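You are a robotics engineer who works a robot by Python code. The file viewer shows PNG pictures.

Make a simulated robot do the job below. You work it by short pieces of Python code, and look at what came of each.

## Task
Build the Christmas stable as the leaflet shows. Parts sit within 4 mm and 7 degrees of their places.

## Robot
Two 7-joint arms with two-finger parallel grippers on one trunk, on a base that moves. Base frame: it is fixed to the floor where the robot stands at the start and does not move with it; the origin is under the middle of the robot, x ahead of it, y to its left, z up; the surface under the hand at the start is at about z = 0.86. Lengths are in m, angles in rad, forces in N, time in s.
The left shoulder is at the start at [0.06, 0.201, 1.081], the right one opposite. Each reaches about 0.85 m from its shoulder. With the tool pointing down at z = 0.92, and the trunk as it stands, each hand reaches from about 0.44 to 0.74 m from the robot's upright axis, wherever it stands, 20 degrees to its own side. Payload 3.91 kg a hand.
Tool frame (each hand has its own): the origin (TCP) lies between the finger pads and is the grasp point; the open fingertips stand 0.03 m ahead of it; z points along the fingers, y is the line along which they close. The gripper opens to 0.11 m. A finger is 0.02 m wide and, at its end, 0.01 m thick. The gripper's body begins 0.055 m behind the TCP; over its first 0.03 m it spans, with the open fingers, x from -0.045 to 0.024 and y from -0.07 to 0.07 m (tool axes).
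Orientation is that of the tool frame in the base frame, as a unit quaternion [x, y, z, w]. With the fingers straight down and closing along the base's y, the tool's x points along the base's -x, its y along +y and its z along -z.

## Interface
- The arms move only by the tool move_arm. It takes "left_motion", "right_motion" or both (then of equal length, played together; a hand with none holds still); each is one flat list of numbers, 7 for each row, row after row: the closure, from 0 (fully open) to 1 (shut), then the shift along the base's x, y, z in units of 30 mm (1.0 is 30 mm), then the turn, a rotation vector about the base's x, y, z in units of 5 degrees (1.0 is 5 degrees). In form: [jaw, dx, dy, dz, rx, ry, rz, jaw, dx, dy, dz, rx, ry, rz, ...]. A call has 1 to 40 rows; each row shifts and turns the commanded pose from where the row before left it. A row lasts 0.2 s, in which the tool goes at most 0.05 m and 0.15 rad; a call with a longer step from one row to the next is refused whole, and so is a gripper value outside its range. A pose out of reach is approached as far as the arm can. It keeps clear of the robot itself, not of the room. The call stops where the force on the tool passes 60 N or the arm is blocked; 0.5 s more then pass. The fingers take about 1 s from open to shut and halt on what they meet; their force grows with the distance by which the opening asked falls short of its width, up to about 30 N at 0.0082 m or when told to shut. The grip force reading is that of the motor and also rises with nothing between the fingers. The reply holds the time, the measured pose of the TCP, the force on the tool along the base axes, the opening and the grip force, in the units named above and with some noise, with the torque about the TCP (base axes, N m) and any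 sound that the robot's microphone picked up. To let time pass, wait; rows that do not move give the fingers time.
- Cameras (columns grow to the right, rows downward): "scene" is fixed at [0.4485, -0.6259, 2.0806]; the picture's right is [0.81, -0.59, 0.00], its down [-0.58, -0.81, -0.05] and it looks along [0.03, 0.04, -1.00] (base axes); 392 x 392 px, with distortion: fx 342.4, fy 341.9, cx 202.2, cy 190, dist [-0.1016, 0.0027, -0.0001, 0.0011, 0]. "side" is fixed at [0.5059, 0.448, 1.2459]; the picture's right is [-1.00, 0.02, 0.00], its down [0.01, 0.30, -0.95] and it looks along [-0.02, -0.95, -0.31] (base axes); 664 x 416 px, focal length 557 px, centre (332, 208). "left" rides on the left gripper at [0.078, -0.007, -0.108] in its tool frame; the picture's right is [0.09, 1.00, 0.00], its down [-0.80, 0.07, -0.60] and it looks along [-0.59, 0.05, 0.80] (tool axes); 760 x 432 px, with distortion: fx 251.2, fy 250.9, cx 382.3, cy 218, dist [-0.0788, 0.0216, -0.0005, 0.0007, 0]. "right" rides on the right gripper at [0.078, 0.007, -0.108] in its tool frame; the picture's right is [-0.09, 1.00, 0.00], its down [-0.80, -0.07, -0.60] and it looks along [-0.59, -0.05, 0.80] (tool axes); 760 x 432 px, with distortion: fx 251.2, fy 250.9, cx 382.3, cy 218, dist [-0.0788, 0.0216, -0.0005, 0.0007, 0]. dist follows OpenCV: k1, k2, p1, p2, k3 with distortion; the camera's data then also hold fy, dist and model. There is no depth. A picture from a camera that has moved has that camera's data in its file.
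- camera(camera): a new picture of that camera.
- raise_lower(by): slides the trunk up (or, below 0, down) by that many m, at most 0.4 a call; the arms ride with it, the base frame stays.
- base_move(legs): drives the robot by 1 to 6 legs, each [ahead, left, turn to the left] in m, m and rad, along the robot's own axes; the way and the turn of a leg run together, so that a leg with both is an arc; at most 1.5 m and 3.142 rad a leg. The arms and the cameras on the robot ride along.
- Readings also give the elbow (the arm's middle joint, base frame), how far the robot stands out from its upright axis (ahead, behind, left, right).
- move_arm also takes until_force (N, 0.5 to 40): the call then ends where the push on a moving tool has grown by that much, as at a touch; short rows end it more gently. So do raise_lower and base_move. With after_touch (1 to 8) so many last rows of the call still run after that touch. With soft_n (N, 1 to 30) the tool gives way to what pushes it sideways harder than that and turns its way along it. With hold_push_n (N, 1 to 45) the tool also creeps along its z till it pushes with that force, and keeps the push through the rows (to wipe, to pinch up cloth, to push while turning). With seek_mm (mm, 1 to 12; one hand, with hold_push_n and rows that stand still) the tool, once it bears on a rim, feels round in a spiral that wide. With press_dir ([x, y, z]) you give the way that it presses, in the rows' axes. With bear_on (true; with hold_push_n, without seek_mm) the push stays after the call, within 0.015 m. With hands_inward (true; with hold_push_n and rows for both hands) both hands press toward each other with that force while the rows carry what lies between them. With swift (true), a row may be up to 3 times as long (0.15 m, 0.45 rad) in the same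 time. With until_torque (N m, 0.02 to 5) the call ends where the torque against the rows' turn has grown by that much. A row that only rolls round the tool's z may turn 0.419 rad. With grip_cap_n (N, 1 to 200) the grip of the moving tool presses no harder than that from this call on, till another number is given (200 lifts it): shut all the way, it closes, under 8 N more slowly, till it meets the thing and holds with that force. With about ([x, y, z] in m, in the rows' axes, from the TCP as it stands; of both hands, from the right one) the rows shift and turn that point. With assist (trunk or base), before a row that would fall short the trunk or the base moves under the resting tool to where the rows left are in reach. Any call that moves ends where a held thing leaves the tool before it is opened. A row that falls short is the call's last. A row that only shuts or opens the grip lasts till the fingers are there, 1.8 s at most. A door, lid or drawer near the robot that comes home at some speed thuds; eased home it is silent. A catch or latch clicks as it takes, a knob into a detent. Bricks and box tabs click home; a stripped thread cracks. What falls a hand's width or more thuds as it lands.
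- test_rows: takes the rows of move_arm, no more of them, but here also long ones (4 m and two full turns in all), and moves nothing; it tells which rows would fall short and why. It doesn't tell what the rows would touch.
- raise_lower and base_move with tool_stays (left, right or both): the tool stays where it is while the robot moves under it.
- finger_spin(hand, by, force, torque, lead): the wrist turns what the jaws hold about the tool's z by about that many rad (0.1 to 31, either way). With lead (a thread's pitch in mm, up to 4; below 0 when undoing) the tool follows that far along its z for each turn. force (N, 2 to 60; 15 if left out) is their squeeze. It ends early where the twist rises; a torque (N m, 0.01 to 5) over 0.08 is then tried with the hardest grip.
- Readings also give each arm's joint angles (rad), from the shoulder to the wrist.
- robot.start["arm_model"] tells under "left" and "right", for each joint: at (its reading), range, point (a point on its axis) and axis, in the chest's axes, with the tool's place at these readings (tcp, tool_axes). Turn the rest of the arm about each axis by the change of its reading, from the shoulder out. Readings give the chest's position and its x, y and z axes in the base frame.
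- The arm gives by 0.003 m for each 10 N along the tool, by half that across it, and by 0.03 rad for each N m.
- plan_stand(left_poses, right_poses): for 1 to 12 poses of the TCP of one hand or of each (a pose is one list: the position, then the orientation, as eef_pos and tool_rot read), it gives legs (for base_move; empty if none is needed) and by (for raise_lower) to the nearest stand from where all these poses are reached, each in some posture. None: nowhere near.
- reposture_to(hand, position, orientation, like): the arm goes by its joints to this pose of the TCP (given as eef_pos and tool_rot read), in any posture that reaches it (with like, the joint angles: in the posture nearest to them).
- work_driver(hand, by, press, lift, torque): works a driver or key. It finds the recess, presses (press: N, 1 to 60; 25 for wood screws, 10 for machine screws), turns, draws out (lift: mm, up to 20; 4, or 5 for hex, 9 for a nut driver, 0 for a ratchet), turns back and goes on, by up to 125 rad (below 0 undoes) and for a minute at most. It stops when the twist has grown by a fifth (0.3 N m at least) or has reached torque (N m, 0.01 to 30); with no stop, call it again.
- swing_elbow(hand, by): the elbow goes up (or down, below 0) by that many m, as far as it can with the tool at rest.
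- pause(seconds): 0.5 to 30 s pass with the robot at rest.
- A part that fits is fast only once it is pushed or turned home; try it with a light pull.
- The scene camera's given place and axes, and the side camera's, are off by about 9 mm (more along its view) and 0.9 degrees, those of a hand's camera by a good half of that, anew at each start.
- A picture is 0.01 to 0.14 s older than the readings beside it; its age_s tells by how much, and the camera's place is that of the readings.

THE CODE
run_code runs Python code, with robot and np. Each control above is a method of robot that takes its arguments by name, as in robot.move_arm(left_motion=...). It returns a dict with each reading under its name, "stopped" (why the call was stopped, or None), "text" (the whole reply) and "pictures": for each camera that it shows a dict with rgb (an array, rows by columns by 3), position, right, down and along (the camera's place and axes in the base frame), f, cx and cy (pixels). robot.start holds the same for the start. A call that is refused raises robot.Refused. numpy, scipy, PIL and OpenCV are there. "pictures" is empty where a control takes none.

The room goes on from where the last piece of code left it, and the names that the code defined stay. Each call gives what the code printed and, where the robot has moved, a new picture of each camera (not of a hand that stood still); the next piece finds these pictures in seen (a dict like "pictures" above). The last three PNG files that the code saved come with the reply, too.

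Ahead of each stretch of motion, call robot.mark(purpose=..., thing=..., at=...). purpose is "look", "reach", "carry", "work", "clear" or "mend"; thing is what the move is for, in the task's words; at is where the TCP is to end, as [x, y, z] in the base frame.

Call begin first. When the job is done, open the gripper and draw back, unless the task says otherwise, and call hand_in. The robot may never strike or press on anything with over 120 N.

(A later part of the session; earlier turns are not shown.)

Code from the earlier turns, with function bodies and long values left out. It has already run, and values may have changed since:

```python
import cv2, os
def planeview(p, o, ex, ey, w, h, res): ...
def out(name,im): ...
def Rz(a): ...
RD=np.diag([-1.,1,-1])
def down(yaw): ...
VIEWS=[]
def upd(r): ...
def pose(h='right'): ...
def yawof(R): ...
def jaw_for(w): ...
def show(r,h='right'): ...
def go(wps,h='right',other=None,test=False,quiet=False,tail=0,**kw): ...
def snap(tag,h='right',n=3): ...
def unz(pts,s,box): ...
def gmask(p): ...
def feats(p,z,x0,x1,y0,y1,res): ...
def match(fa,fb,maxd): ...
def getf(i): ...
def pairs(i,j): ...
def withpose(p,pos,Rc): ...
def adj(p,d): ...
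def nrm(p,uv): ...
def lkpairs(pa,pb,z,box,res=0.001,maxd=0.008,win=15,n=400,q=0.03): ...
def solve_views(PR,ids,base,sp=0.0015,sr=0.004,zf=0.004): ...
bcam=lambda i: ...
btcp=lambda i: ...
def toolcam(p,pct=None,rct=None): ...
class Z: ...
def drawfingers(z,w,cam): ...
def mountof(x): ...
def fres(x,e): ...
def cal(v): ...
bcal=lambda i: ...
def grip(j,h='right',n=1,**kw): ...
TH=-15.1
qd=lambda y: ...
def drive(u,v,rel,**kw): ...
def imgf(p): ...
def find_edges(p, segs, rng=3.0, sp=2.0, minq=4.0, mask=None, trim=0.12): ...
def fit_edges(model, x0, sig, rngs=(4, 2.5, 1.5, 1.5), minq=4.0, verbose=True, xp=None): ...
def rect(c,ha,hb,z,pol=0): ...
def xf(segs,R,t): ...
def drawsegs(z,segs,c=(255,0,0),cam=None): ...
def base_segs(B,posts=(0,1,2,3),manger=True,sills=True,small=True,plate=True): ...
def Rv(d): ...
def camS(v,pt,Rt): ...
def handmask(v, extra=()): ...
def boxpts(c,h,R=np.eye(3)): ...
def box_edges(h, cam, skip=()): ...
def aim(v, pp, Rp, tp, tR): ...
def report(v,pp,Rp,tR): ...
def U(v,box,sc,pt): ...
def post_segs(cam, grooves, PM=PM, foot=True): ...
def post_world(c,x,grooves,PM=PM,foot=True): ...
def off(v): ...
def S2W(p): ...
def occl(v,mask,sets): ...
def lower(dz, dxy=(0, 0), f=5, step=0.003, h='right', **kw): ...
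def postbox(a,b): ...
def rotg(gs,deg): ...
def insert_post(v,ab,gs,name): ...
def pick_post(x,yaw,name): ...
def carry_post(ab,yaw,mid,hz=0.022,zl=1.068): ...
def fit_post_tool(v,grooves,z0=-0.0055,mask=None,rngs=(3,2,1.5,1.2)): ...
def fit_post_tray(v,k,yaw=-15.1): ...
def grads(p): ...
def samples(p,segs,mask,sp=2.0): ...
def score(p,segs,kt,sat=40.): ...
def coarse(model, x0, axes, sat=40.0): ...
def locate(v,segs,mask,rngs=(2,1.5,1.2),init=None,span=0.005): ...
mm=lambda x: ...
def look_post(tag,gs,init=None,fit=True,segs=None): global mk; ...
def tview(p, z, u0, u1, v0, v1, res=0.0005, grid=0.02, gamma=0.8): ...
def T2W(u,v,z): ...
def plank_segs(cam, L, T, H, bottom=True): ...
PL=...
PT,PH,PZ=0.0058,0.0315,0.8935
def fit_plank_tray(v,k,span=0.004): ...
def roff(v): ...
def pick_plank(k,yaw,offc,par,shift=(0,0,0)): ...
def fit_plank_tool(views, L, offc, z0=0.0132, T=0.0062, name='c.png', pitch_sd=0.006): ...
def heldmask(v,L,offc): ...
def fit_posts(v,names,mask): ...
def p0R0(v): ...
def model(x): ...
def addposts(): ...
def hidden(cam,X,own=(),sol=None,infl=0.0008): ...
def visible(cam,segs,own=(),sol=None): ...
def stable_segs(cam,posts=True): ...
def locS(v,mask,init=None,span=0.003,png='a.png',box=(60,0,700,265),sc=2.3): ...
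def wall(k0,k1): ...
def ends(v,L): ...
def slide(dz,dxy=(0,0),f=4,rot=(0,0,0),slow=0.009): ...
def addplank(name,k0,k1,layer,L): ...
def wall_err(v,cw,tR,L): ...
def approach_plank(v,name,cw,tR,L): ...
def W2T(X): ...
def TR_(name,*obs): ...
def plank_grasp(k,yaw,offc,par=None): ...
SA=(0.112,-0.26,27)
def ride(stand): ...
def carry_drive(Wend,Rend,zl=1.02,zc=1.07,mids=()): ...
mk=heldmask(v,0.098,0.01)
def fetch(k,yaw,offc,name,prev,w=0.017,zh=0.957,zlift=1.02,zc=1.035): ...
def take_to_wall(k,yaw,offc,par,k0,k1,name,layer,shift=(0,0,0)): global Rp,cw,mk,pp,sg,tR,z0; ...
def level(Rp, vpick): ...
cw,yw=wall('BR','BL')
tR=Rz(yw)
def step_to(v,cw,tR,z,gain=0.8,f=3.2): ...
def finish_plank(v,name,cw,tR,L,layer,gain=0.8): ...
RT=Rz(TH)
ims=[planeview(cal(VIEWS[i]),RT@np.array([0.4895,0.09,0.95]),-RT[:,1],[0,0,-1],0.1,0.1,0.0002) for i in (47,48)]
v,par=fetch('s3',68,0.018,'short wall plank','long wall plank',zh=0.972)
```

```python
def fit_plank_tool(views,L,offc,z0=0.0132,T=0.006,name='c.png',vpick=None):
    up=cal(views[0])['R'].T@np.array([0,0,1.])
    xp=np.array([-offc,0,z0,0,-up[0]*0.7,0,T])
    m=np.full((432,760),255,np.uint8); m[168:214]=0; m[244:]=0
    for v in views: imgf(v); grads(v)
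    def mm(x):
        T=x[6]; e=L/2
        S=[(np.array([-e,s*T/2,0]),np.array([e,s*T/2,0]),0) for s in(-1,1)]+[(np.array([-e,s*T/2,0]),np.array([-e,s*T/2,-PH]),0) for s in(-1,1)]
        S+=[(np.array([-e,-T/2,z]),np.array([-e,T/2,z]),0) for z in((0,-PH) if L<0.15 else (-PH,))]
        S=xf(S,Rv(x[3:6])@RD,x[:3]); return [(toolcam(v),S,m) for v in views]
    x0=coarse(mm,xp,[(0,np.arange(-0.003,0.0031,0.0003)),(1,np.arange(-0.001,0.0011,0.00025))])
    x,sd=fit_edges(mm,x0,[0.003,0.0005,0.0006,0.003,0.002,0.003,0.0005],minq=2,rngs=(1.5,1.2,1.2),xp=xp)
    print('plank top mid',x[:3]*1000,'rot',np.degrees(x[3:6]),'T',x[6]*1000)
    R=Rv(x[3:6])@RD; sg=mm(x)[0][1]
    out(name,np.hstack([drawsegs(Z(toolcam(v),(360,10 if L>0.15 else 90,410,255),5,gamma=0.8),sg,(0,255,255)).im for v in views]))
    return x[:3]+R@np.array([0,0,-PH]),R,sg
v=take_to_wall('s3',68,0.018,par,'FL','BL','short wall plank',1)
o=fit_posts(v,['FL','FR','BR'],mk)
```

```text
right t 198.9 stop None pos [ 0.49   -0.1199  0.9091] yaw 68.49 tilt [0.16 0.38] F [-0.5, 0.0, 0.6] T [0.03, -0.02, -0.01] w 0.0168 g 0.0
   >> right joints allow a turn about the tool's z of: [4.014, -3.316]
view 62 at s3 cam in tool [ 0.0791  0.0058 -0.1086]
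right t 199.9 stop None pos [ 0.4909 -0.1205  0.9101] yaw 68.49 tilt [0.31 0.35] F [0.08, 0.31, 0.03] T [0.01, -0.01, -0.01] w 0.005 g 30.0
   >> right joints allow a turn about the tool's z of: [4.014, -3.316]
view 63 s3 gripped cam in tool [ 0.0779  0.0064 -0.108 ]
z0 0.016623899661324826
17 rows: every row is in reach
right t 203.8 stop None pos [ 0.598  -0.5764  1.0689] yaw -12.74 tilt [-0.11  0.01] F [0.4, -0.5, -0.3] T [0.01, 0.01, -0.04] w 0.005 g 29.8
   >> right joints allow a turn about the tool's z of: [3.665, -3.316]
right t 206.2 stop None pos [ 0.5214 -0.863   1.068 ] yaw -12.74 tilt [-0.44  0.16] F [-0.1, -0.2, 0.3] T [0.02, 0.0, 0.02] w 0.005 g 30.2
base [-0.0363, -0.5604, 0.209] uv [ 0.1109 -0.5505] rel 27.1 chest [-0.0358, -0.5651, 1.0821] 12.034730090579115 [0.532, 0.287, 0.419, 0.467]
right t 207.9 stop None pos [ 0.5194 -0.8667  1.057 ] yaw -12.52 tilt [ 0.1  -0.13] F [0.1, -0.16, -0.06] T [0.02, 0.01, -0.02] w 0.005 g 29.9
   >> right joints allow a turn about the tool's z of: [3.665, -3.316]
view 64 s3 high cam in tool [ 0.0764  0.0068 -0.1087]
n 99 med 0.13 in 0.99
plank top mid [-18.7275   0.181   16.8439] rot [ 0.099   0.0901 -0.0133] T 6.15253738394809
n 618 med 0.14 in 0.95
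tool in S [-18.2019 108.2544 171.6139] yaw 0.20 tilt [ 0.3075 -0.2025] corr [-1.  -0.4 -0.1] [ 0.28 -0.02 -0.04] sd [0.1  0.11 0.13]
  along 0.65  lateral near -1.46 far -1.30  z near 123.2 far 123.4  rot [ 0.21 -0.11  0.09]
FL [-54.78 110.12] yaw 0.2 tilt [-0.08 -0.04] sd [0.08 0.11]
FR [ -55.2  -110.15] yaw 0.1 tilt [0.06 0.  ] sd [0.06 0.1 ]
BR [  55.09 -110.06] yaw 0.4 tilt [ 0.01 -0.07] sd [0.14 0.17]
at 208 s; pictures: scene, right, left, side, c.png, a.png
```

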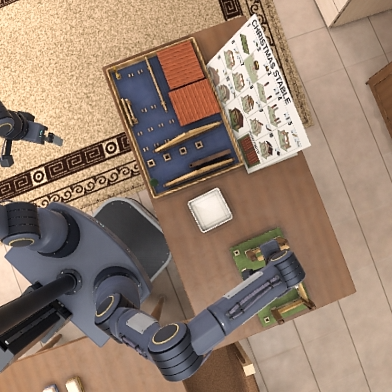

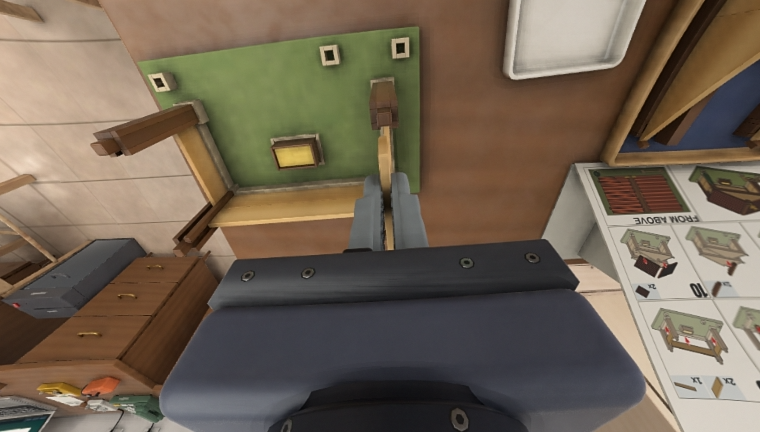

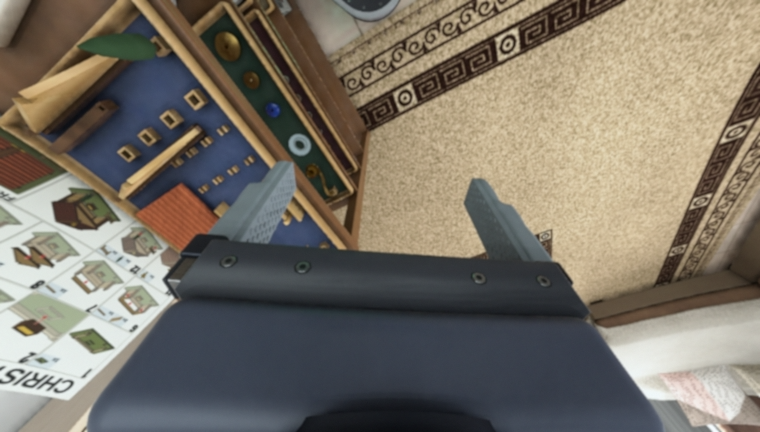

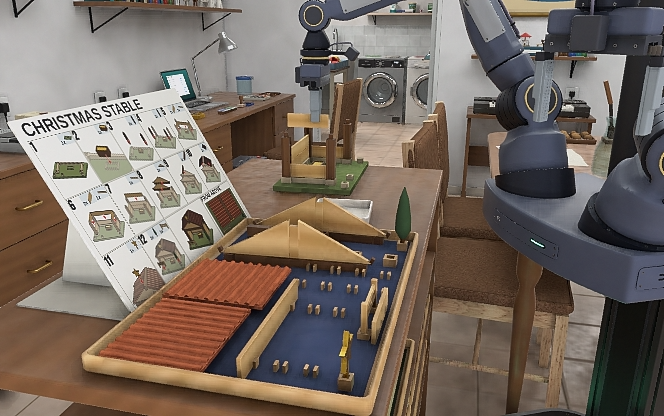

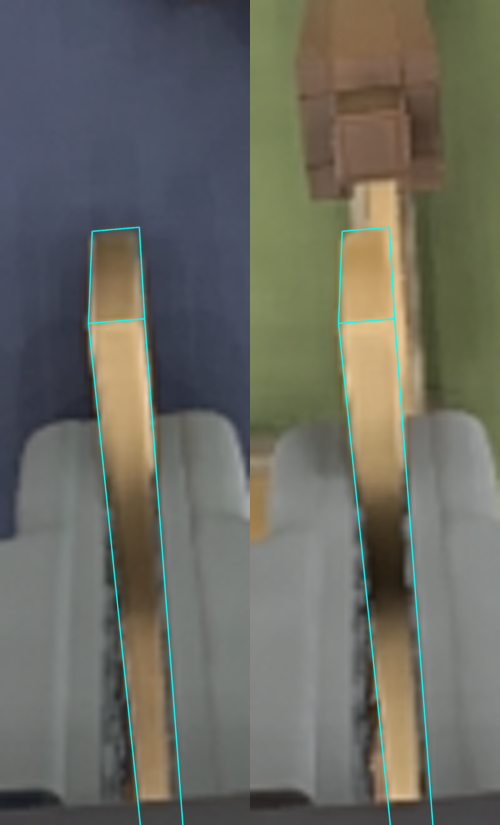

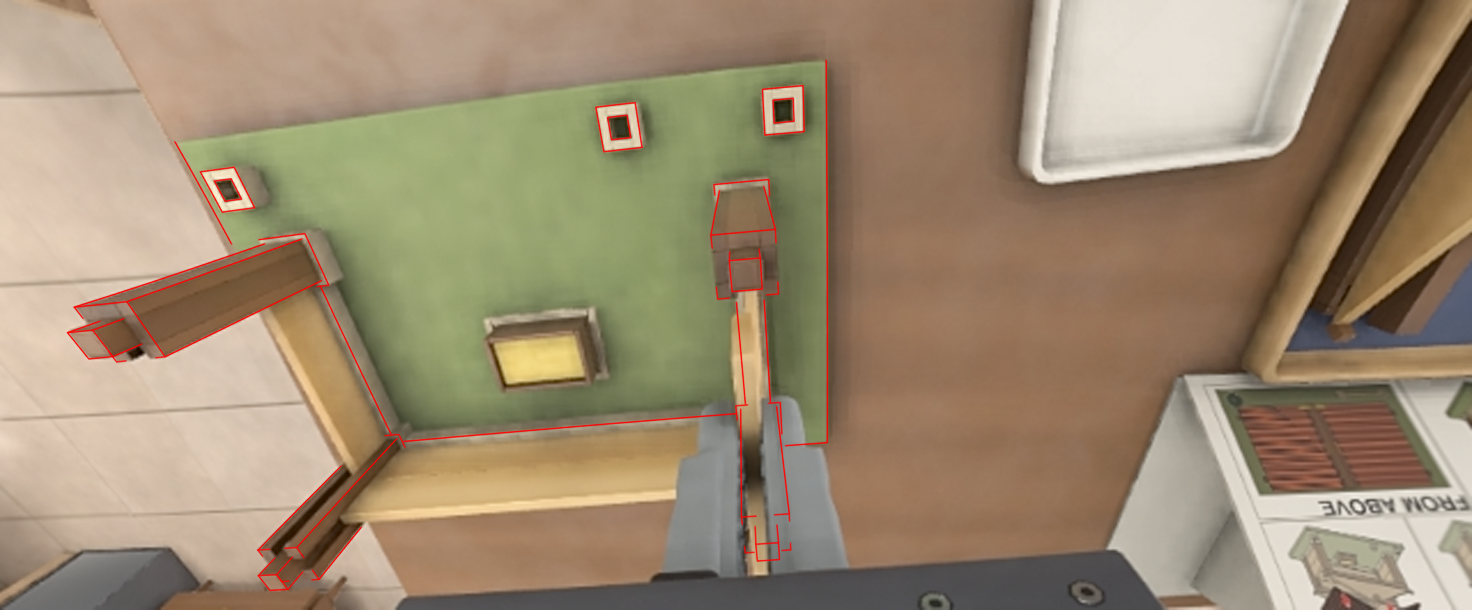

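```python
v,ok=approach_plank(v,'s3',cw,tR,0.098); print(ok)
if ok: v=finish_plank(v,'s3',cw,tR,0.098,1,gain=0.6)
```

```text
right t 209.2 stop None pos [ 0.5196 -0.8647  1.0453] yaw -12.52 tilt [-0.01 -0.11] F [0.0, 0.1, -0.2] T [0.01, 0.0, -0.04] w 0.005 g 30.4
   >> right joints allow a turn about the tool's z of: [3.665, -3.316]
view 65 s3 hover cam in tool [ 0.0776  0.0053 -0.1091]
n 649 med 0.14 in 0.94
tool in S [-19.062  109.8151 160.1465] yaw 0.19 tilt [ 0.2752 -0.2011] corr [-1.  -0.1  0. ] [ 0.3  -0.06 -0.05] sd [0.09 0.1  0.13]
  along -0.21  lateral near 0.08 far 0.22  z near 111.8 far 112.0  rot [ 0.18 -0.11  0.08]
right t 210.5 stop None pos [ 0.5186 -0.8648  1.0357] yaw -12.63 tilt [-0.32  0.27] F [0.4, -0.7, -0.6] T [0.03, -0.03, 0.0] w 0.005 g 29.7
   >> right joints allow a turn about the tool's z of: [3.665, -3.316]
view 66 s3 hover2 cam in tool [ 0.0769  0.0058 -0.1057]
n 636 med 0.13 in 0.96
tool in S [-18.8681 109.6292 149.3664] yaw 0.19 tilt [-0.1688  0.0739] corr [-0.2 -0.2  0.5] [ 0.25 -0.02  0.06] sd [0.09 0.09 0.12]
  along -0.24  lateral near -0.48 far -0.34  z near 101.1 far 100.9  rot [-0.27  0.16  0.08]
True
  along -0.24  lateral near -0.48 far -0.34  z near 101.1 far 100.9  rot [-0.27  0.16  0.08]
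right t 214.7 stop stopped in row 18 (right hand): the force on the tool changed by as much as was asked; the commanded pose now lies on the row's line, as far along as the tool got pos [ 0.5182 -0.8666  0.9667] yaw -12.63 tilt [-0.33  0.15] F [0.4, -0.1, 1.0] T [-0.06, -0.09, -0.03] w 0.005 g 30.4
   >> right joints allow a turn about the tool's z of: [3.665, -3.491]
   >> stopped in row 18 (right hand): the force on the tool changed by as much as was asked; the commanded pose now lies on the row's line, as far along as the tool got
sank 69.0 mm
view 67 s3 down cam in tool [ 0.0774  0.0075 -0.1079]
n 672 med 0.18 in 0.96
tool in S [-18.9972 109.7268  81.5326] yaw 0.18 tilt [-0.1233 -0.0264] corr [-0.1  0.8  0.5] [ 0.29 -0.04 -0.01] sd [0.04 0.04 0.1 ]
  along -0.29  lateral near -0.33 far -0.22  z near 33.3 far 33.1  rot [-0.22  0.06  0.07]
at 215 s; pictures: scene, right, side, b.png, a.png, c.png
```

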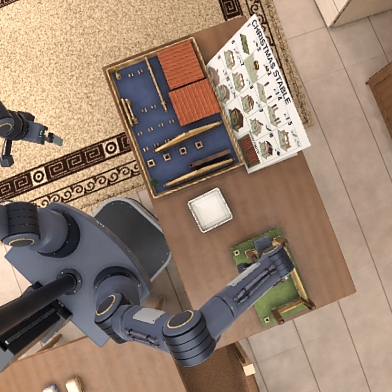

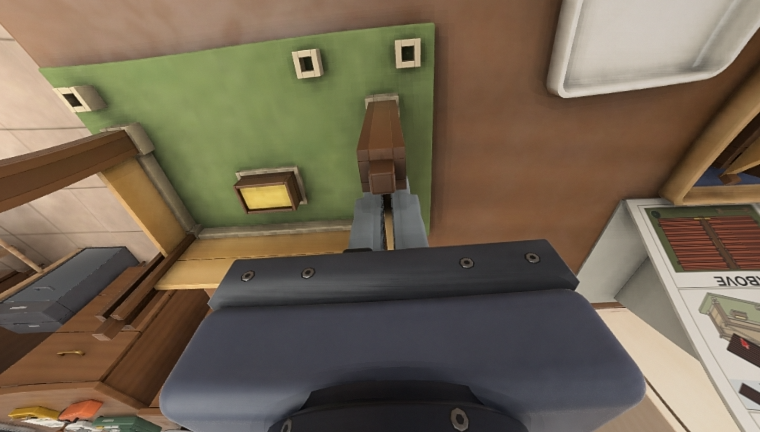

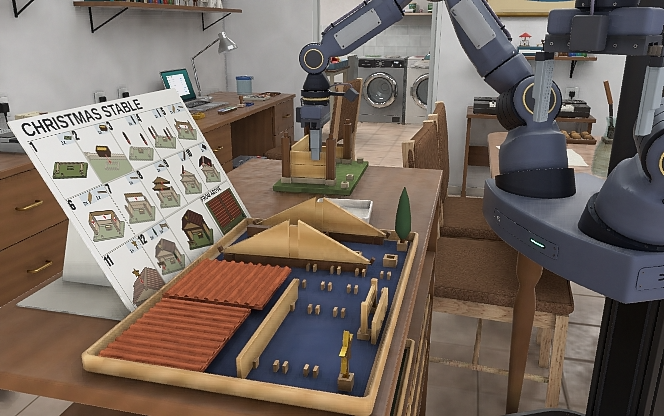

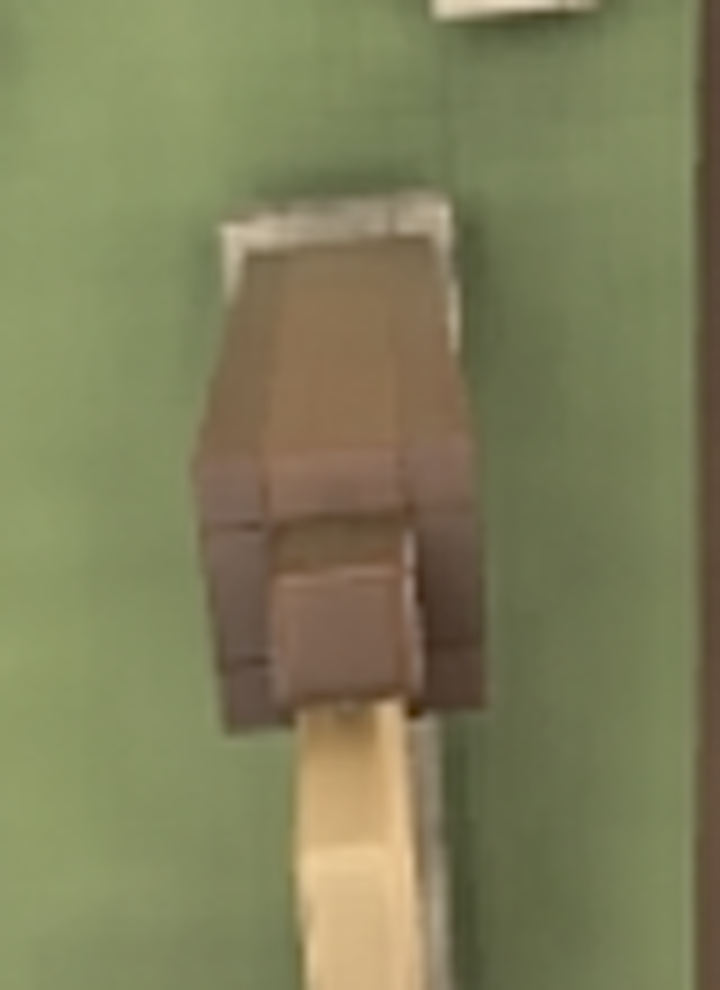

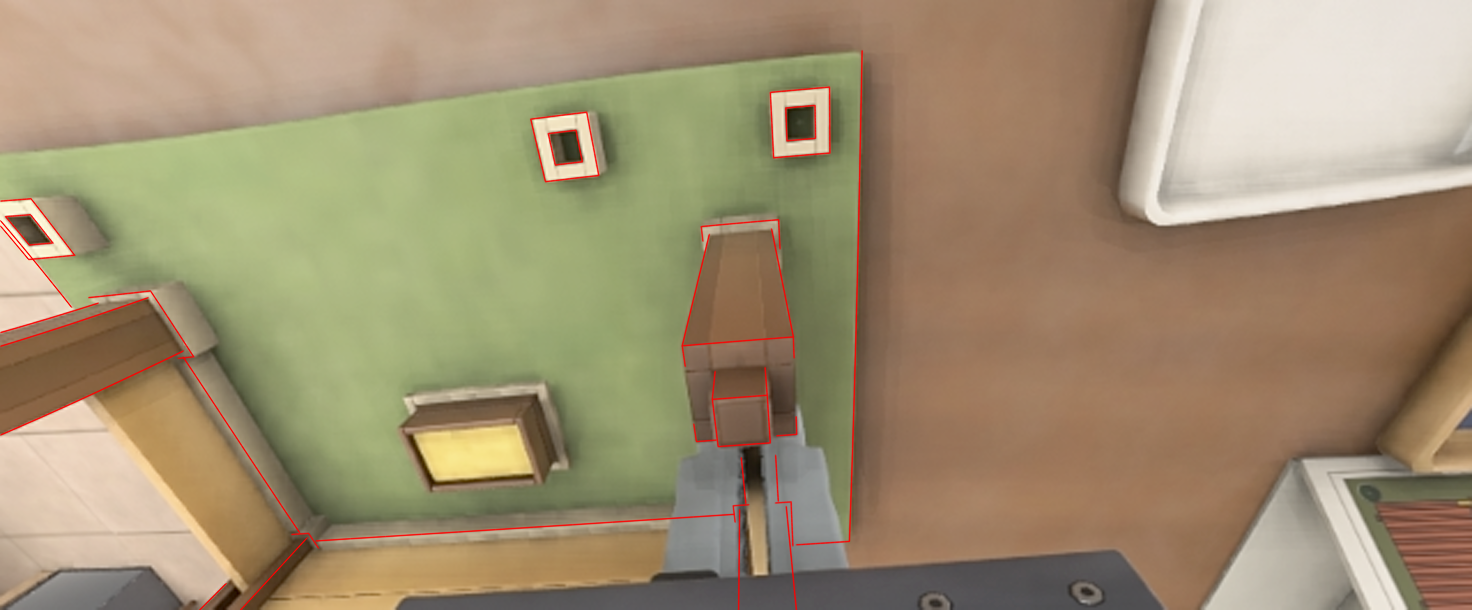

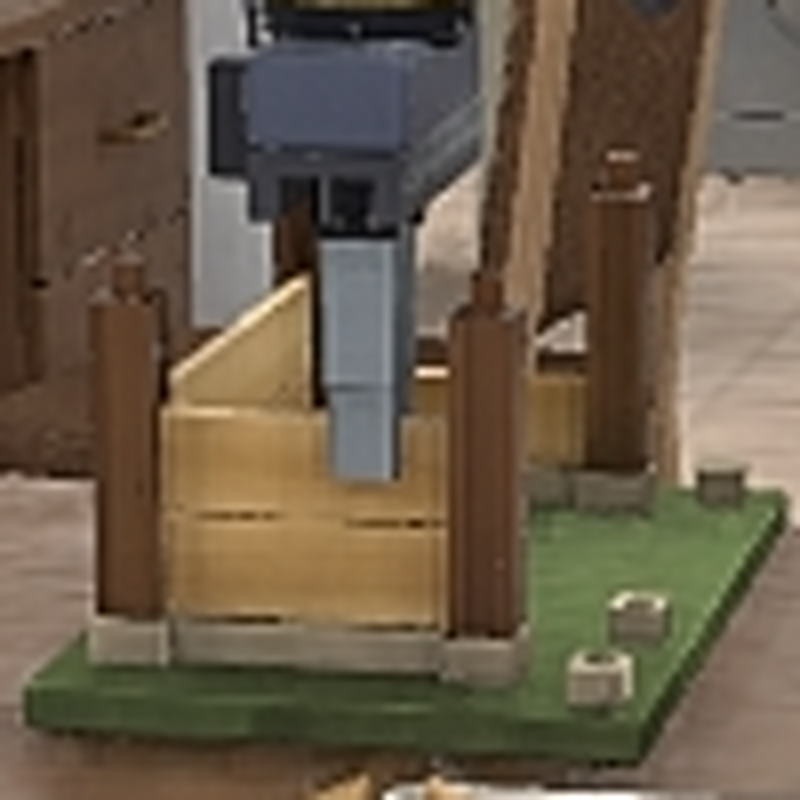

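```python
addplank('wl1','FL','BL',1,0.098)
p,R=pose()
robot.mark(purpose='clear',thing='short wall plank',at=[float(p[0]),float(p[1]),1.05])
grip(jaw_for(0.017))
g=T2W(0.472,-0.0885,0.916); Rg=down(TH); g0=g-ride(SA)
wp=[([p[0],p[1],1.02],None,None),([p[0]-0.005,p[1]+0.02,1.055],None,None),([g0[0]+0.03,g0[1]-0.15,1.055],Rg,0.0),([g0[0],g0[1],1.05],Rg,0.0)]
t=go(wp,test=True); assert 'every row' in t['text']
robot.mark(purpose='reach',thing='short wall plank',at=[float(a) for a in g])
go(wp,step=0.045,blend=0.02)
drive(*SA)
go([([g[0],g[1],0.96],Rg,None)],step=0.035,tail=1)
v=snap('above s2')
par=fit_plank_tray(v,'s2')
Z(robot.camera(camera='side')['pictures']['side'],(330,250,430,370),8).save('b.png')
```

```text
right t 215.5 stop None pos [ 0.5193 -0.865   0.9668] yaw -12.63 tilt [-0.33  0.15] F [0.32, 0.2, 0.23] T [0.0, -0.01, -0.01] w 0.0168 g 0.0
   >> right joints allow a turn about the tool's z of: [3.665, -3.491]
15 rows: every row is in reach
right t 219.1 stop None pos [ 0.3574 -0.4884  1.0494] yaw -15.06 tilt [0.13 0.1 ] F [-0.5, 0.4, -0.2] T [-0.04, -0.04, -0.04] w 0.11 g 0.0
   >> right joints allow a turn about the tool's z of: [2.967, -4.887]
right t 221.4 stop None pos [ 0.4351 -0.2114  1.0495] yaw -15.06 tilt [0.24 0.08] F [1.2, 0.8, 0.6] T [-0.01, 0.01, 0.01] w 0.11 g 0.1
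base [0.0416, -0.2856, 0.209] uv [ 0.1146 -0.2649] rel 27.1 chest [0.0462, -0.3021, 1.0842] 12.005516373397235 [0.454, 0.287, 0.396, 0.315]
right t 223.5 stop None pos [ 0.4311 -0.2075  0.9599] yaw -15.06 tilt [0.26 0.2 ] F [0.3, -0.1, 1.1] T [-0.05, 0.02, -0.02] w 0.11 g 0.1
   >> right joints allow a turn about the tool's z of: [2.793, -4.887]
view 68 above s2 cam in tool [ 0.0791  0.0069 -0.1091]
n 97 med 0.14 in 0.99
s2 [ 0.4701 -0.0888 90.2331  0.8927] [0.0002 0.0001 0.1178 0.0003]
at 224 s; pictures: scene, right, left, side, a.png, b.png
```

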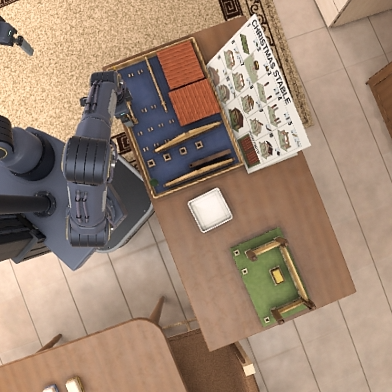

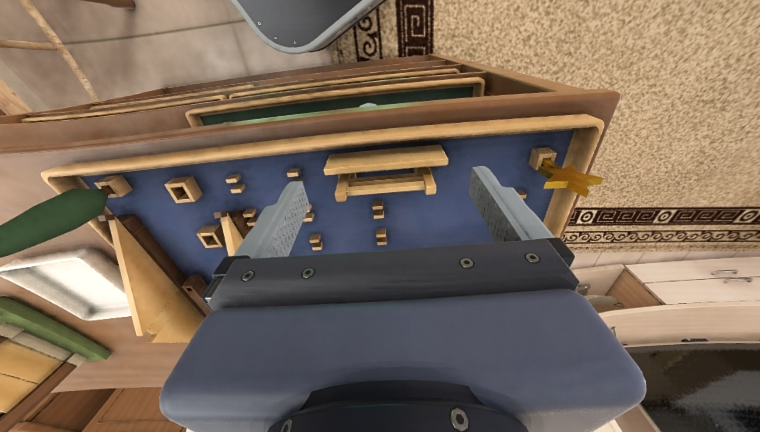

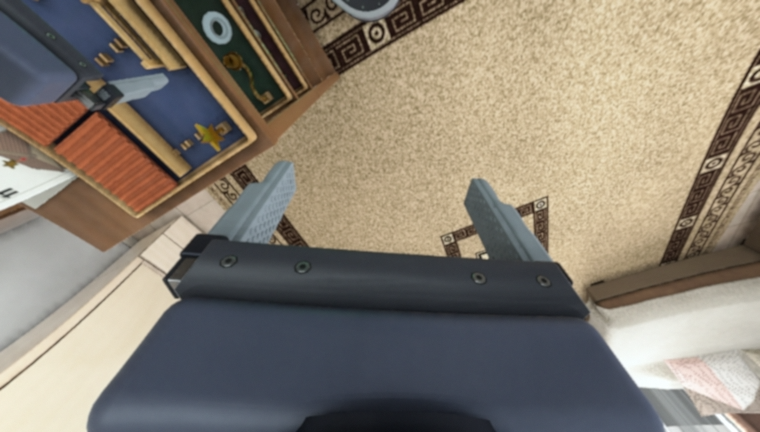

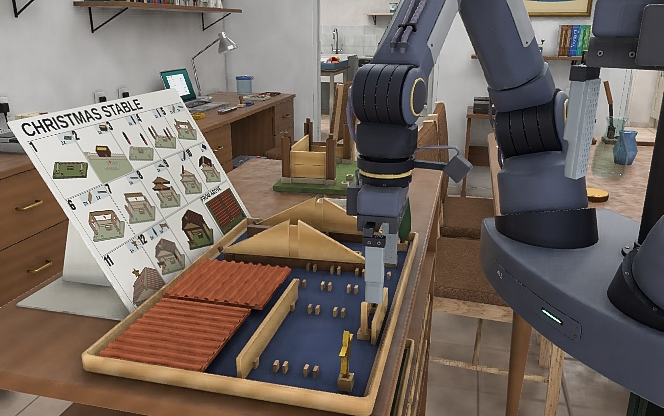

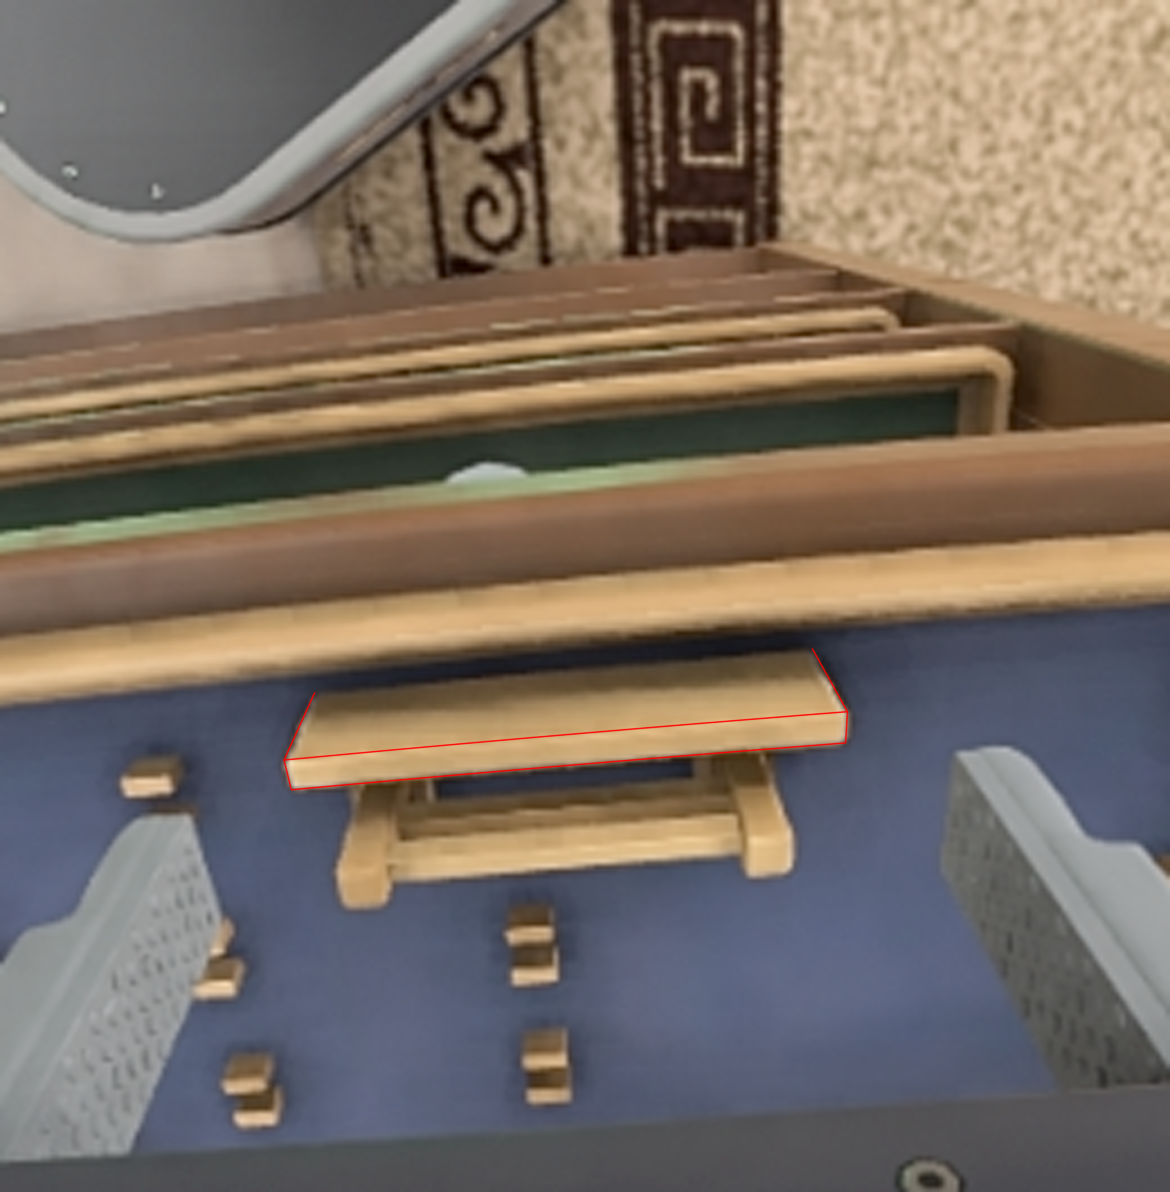

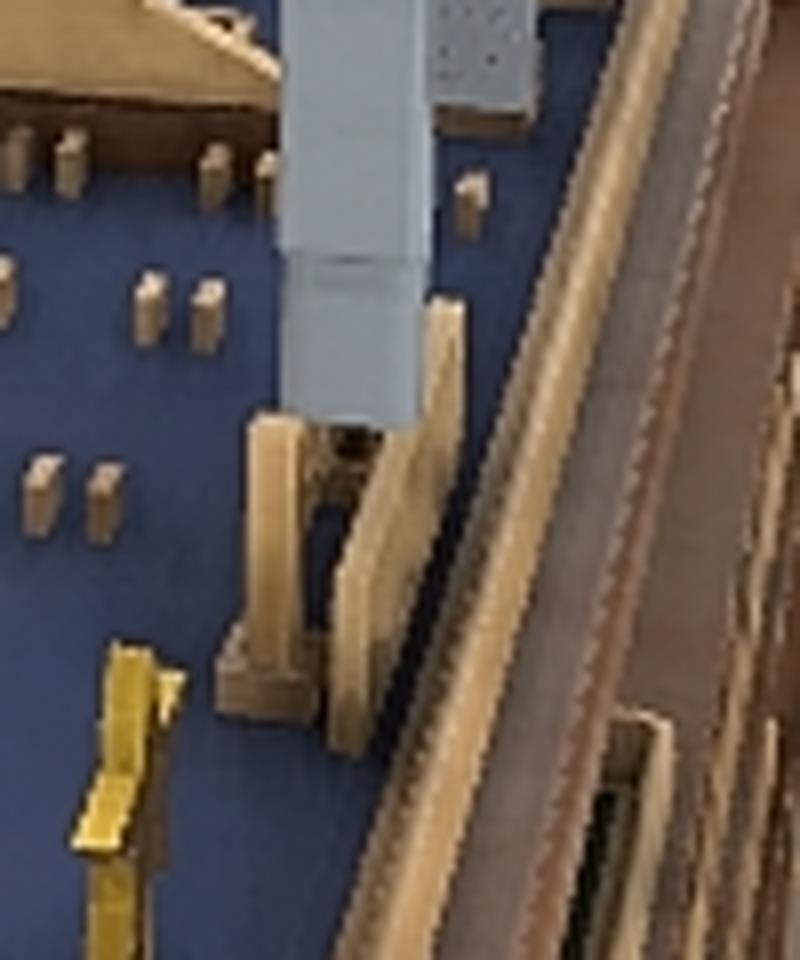

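```python
o,dR=roff(v); g=T2W(par[0]+0.0015,par[1],0.9145)+o; Rg=dR@down(TH+par[2]-90)
r=go([(g+[0,0,0.02],Rg,None),(g,Rg,None)],step=0.015,blend=0.008,tail=1)
assert abs(r['right_wrist_force'][2])<3
r=grip(1.0,grip_cap_n=15); assert 0.094<r['right_gripper_width']<0.0995
q=T2W(0.549,-0.035,0.9145)+o
robot.mark(purpose='carry',thing='short wall plank',at=[float(a) for a in q])
p,R=pose()
r=go([(p+[0,0,0.065],None,None),(q+[0,0,0.065],None,None),(q+[0,0,0.008],None,None)],step=0.03,blend=0.02)
r=lower(0.012,f=3.5,step=0.002)
v=snap('s2 set down')
Z(v,(250,100,520,265),5).save('a.png')
Z(robot.camera(camera='side')['pictures']['side'],(260,250,400,380),7).save('b.png')
```

```text
right t 225.1 stop None pos [ 0.4315 -0.2083  0.9136] yaw -15.06 tilt [-0.16 -0.33] F [0.4, -0.1, -0.2] T [0.03, 0.01, -0.02] w 0.11 g 0.0
   >> right joints allow a turn about the tool's z of: [2.793, -4.887]
right t 226.8 stop None pos [ 0.4313 -0.2081  0.9146] yaw -15.18 tilt [ 0.04 -0.58] F [0.12, -0.03, 0.57] T [0.08, -0.03, -0.01] w 0.0976 g 14.7
   >> right joints allow a turn about the tool's z of: [2.793, -4.887]
right t 228.9 stop None pos [ 0.523  -0.176   0.9203] yaw -15.06 tilt [-0.37 -0.18] F [-0.5, -0.1, -0.4] T [0.04, -0.04, -0.01] w 0.0976 g 14.0
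   >> right joints allow a turn about the tool's z of: [2.793, -4.538]
right t 230.7 stop stopped in row 6 (right hand): the force on the tool changed by as much as was asked; the commanded pose now lies on the row's line, as far along as the tool got pos [ 0.5212 -0.1756  0.9138] yaw -15.17 tilt [-0.06 -0.45] F [0.2, 0.3, 0.1] T [0.04, 0.02, -0.02] w 0.0976 g 14.1
   >> right joints allow a turn about the tool's z of: [2.793, -4.538]
   >> stopped in row 6 (right hand): the force on the tool changed by as much as was asked; the commanded pose now lies on the row's line, as far along as the tool got
sank 6.5 mm
view 69 s2 set down cam in tool [ 0.0766  0.0064 -0.109 ]
at 231 s; pictures: scene, right, side, a.png, b.png
```

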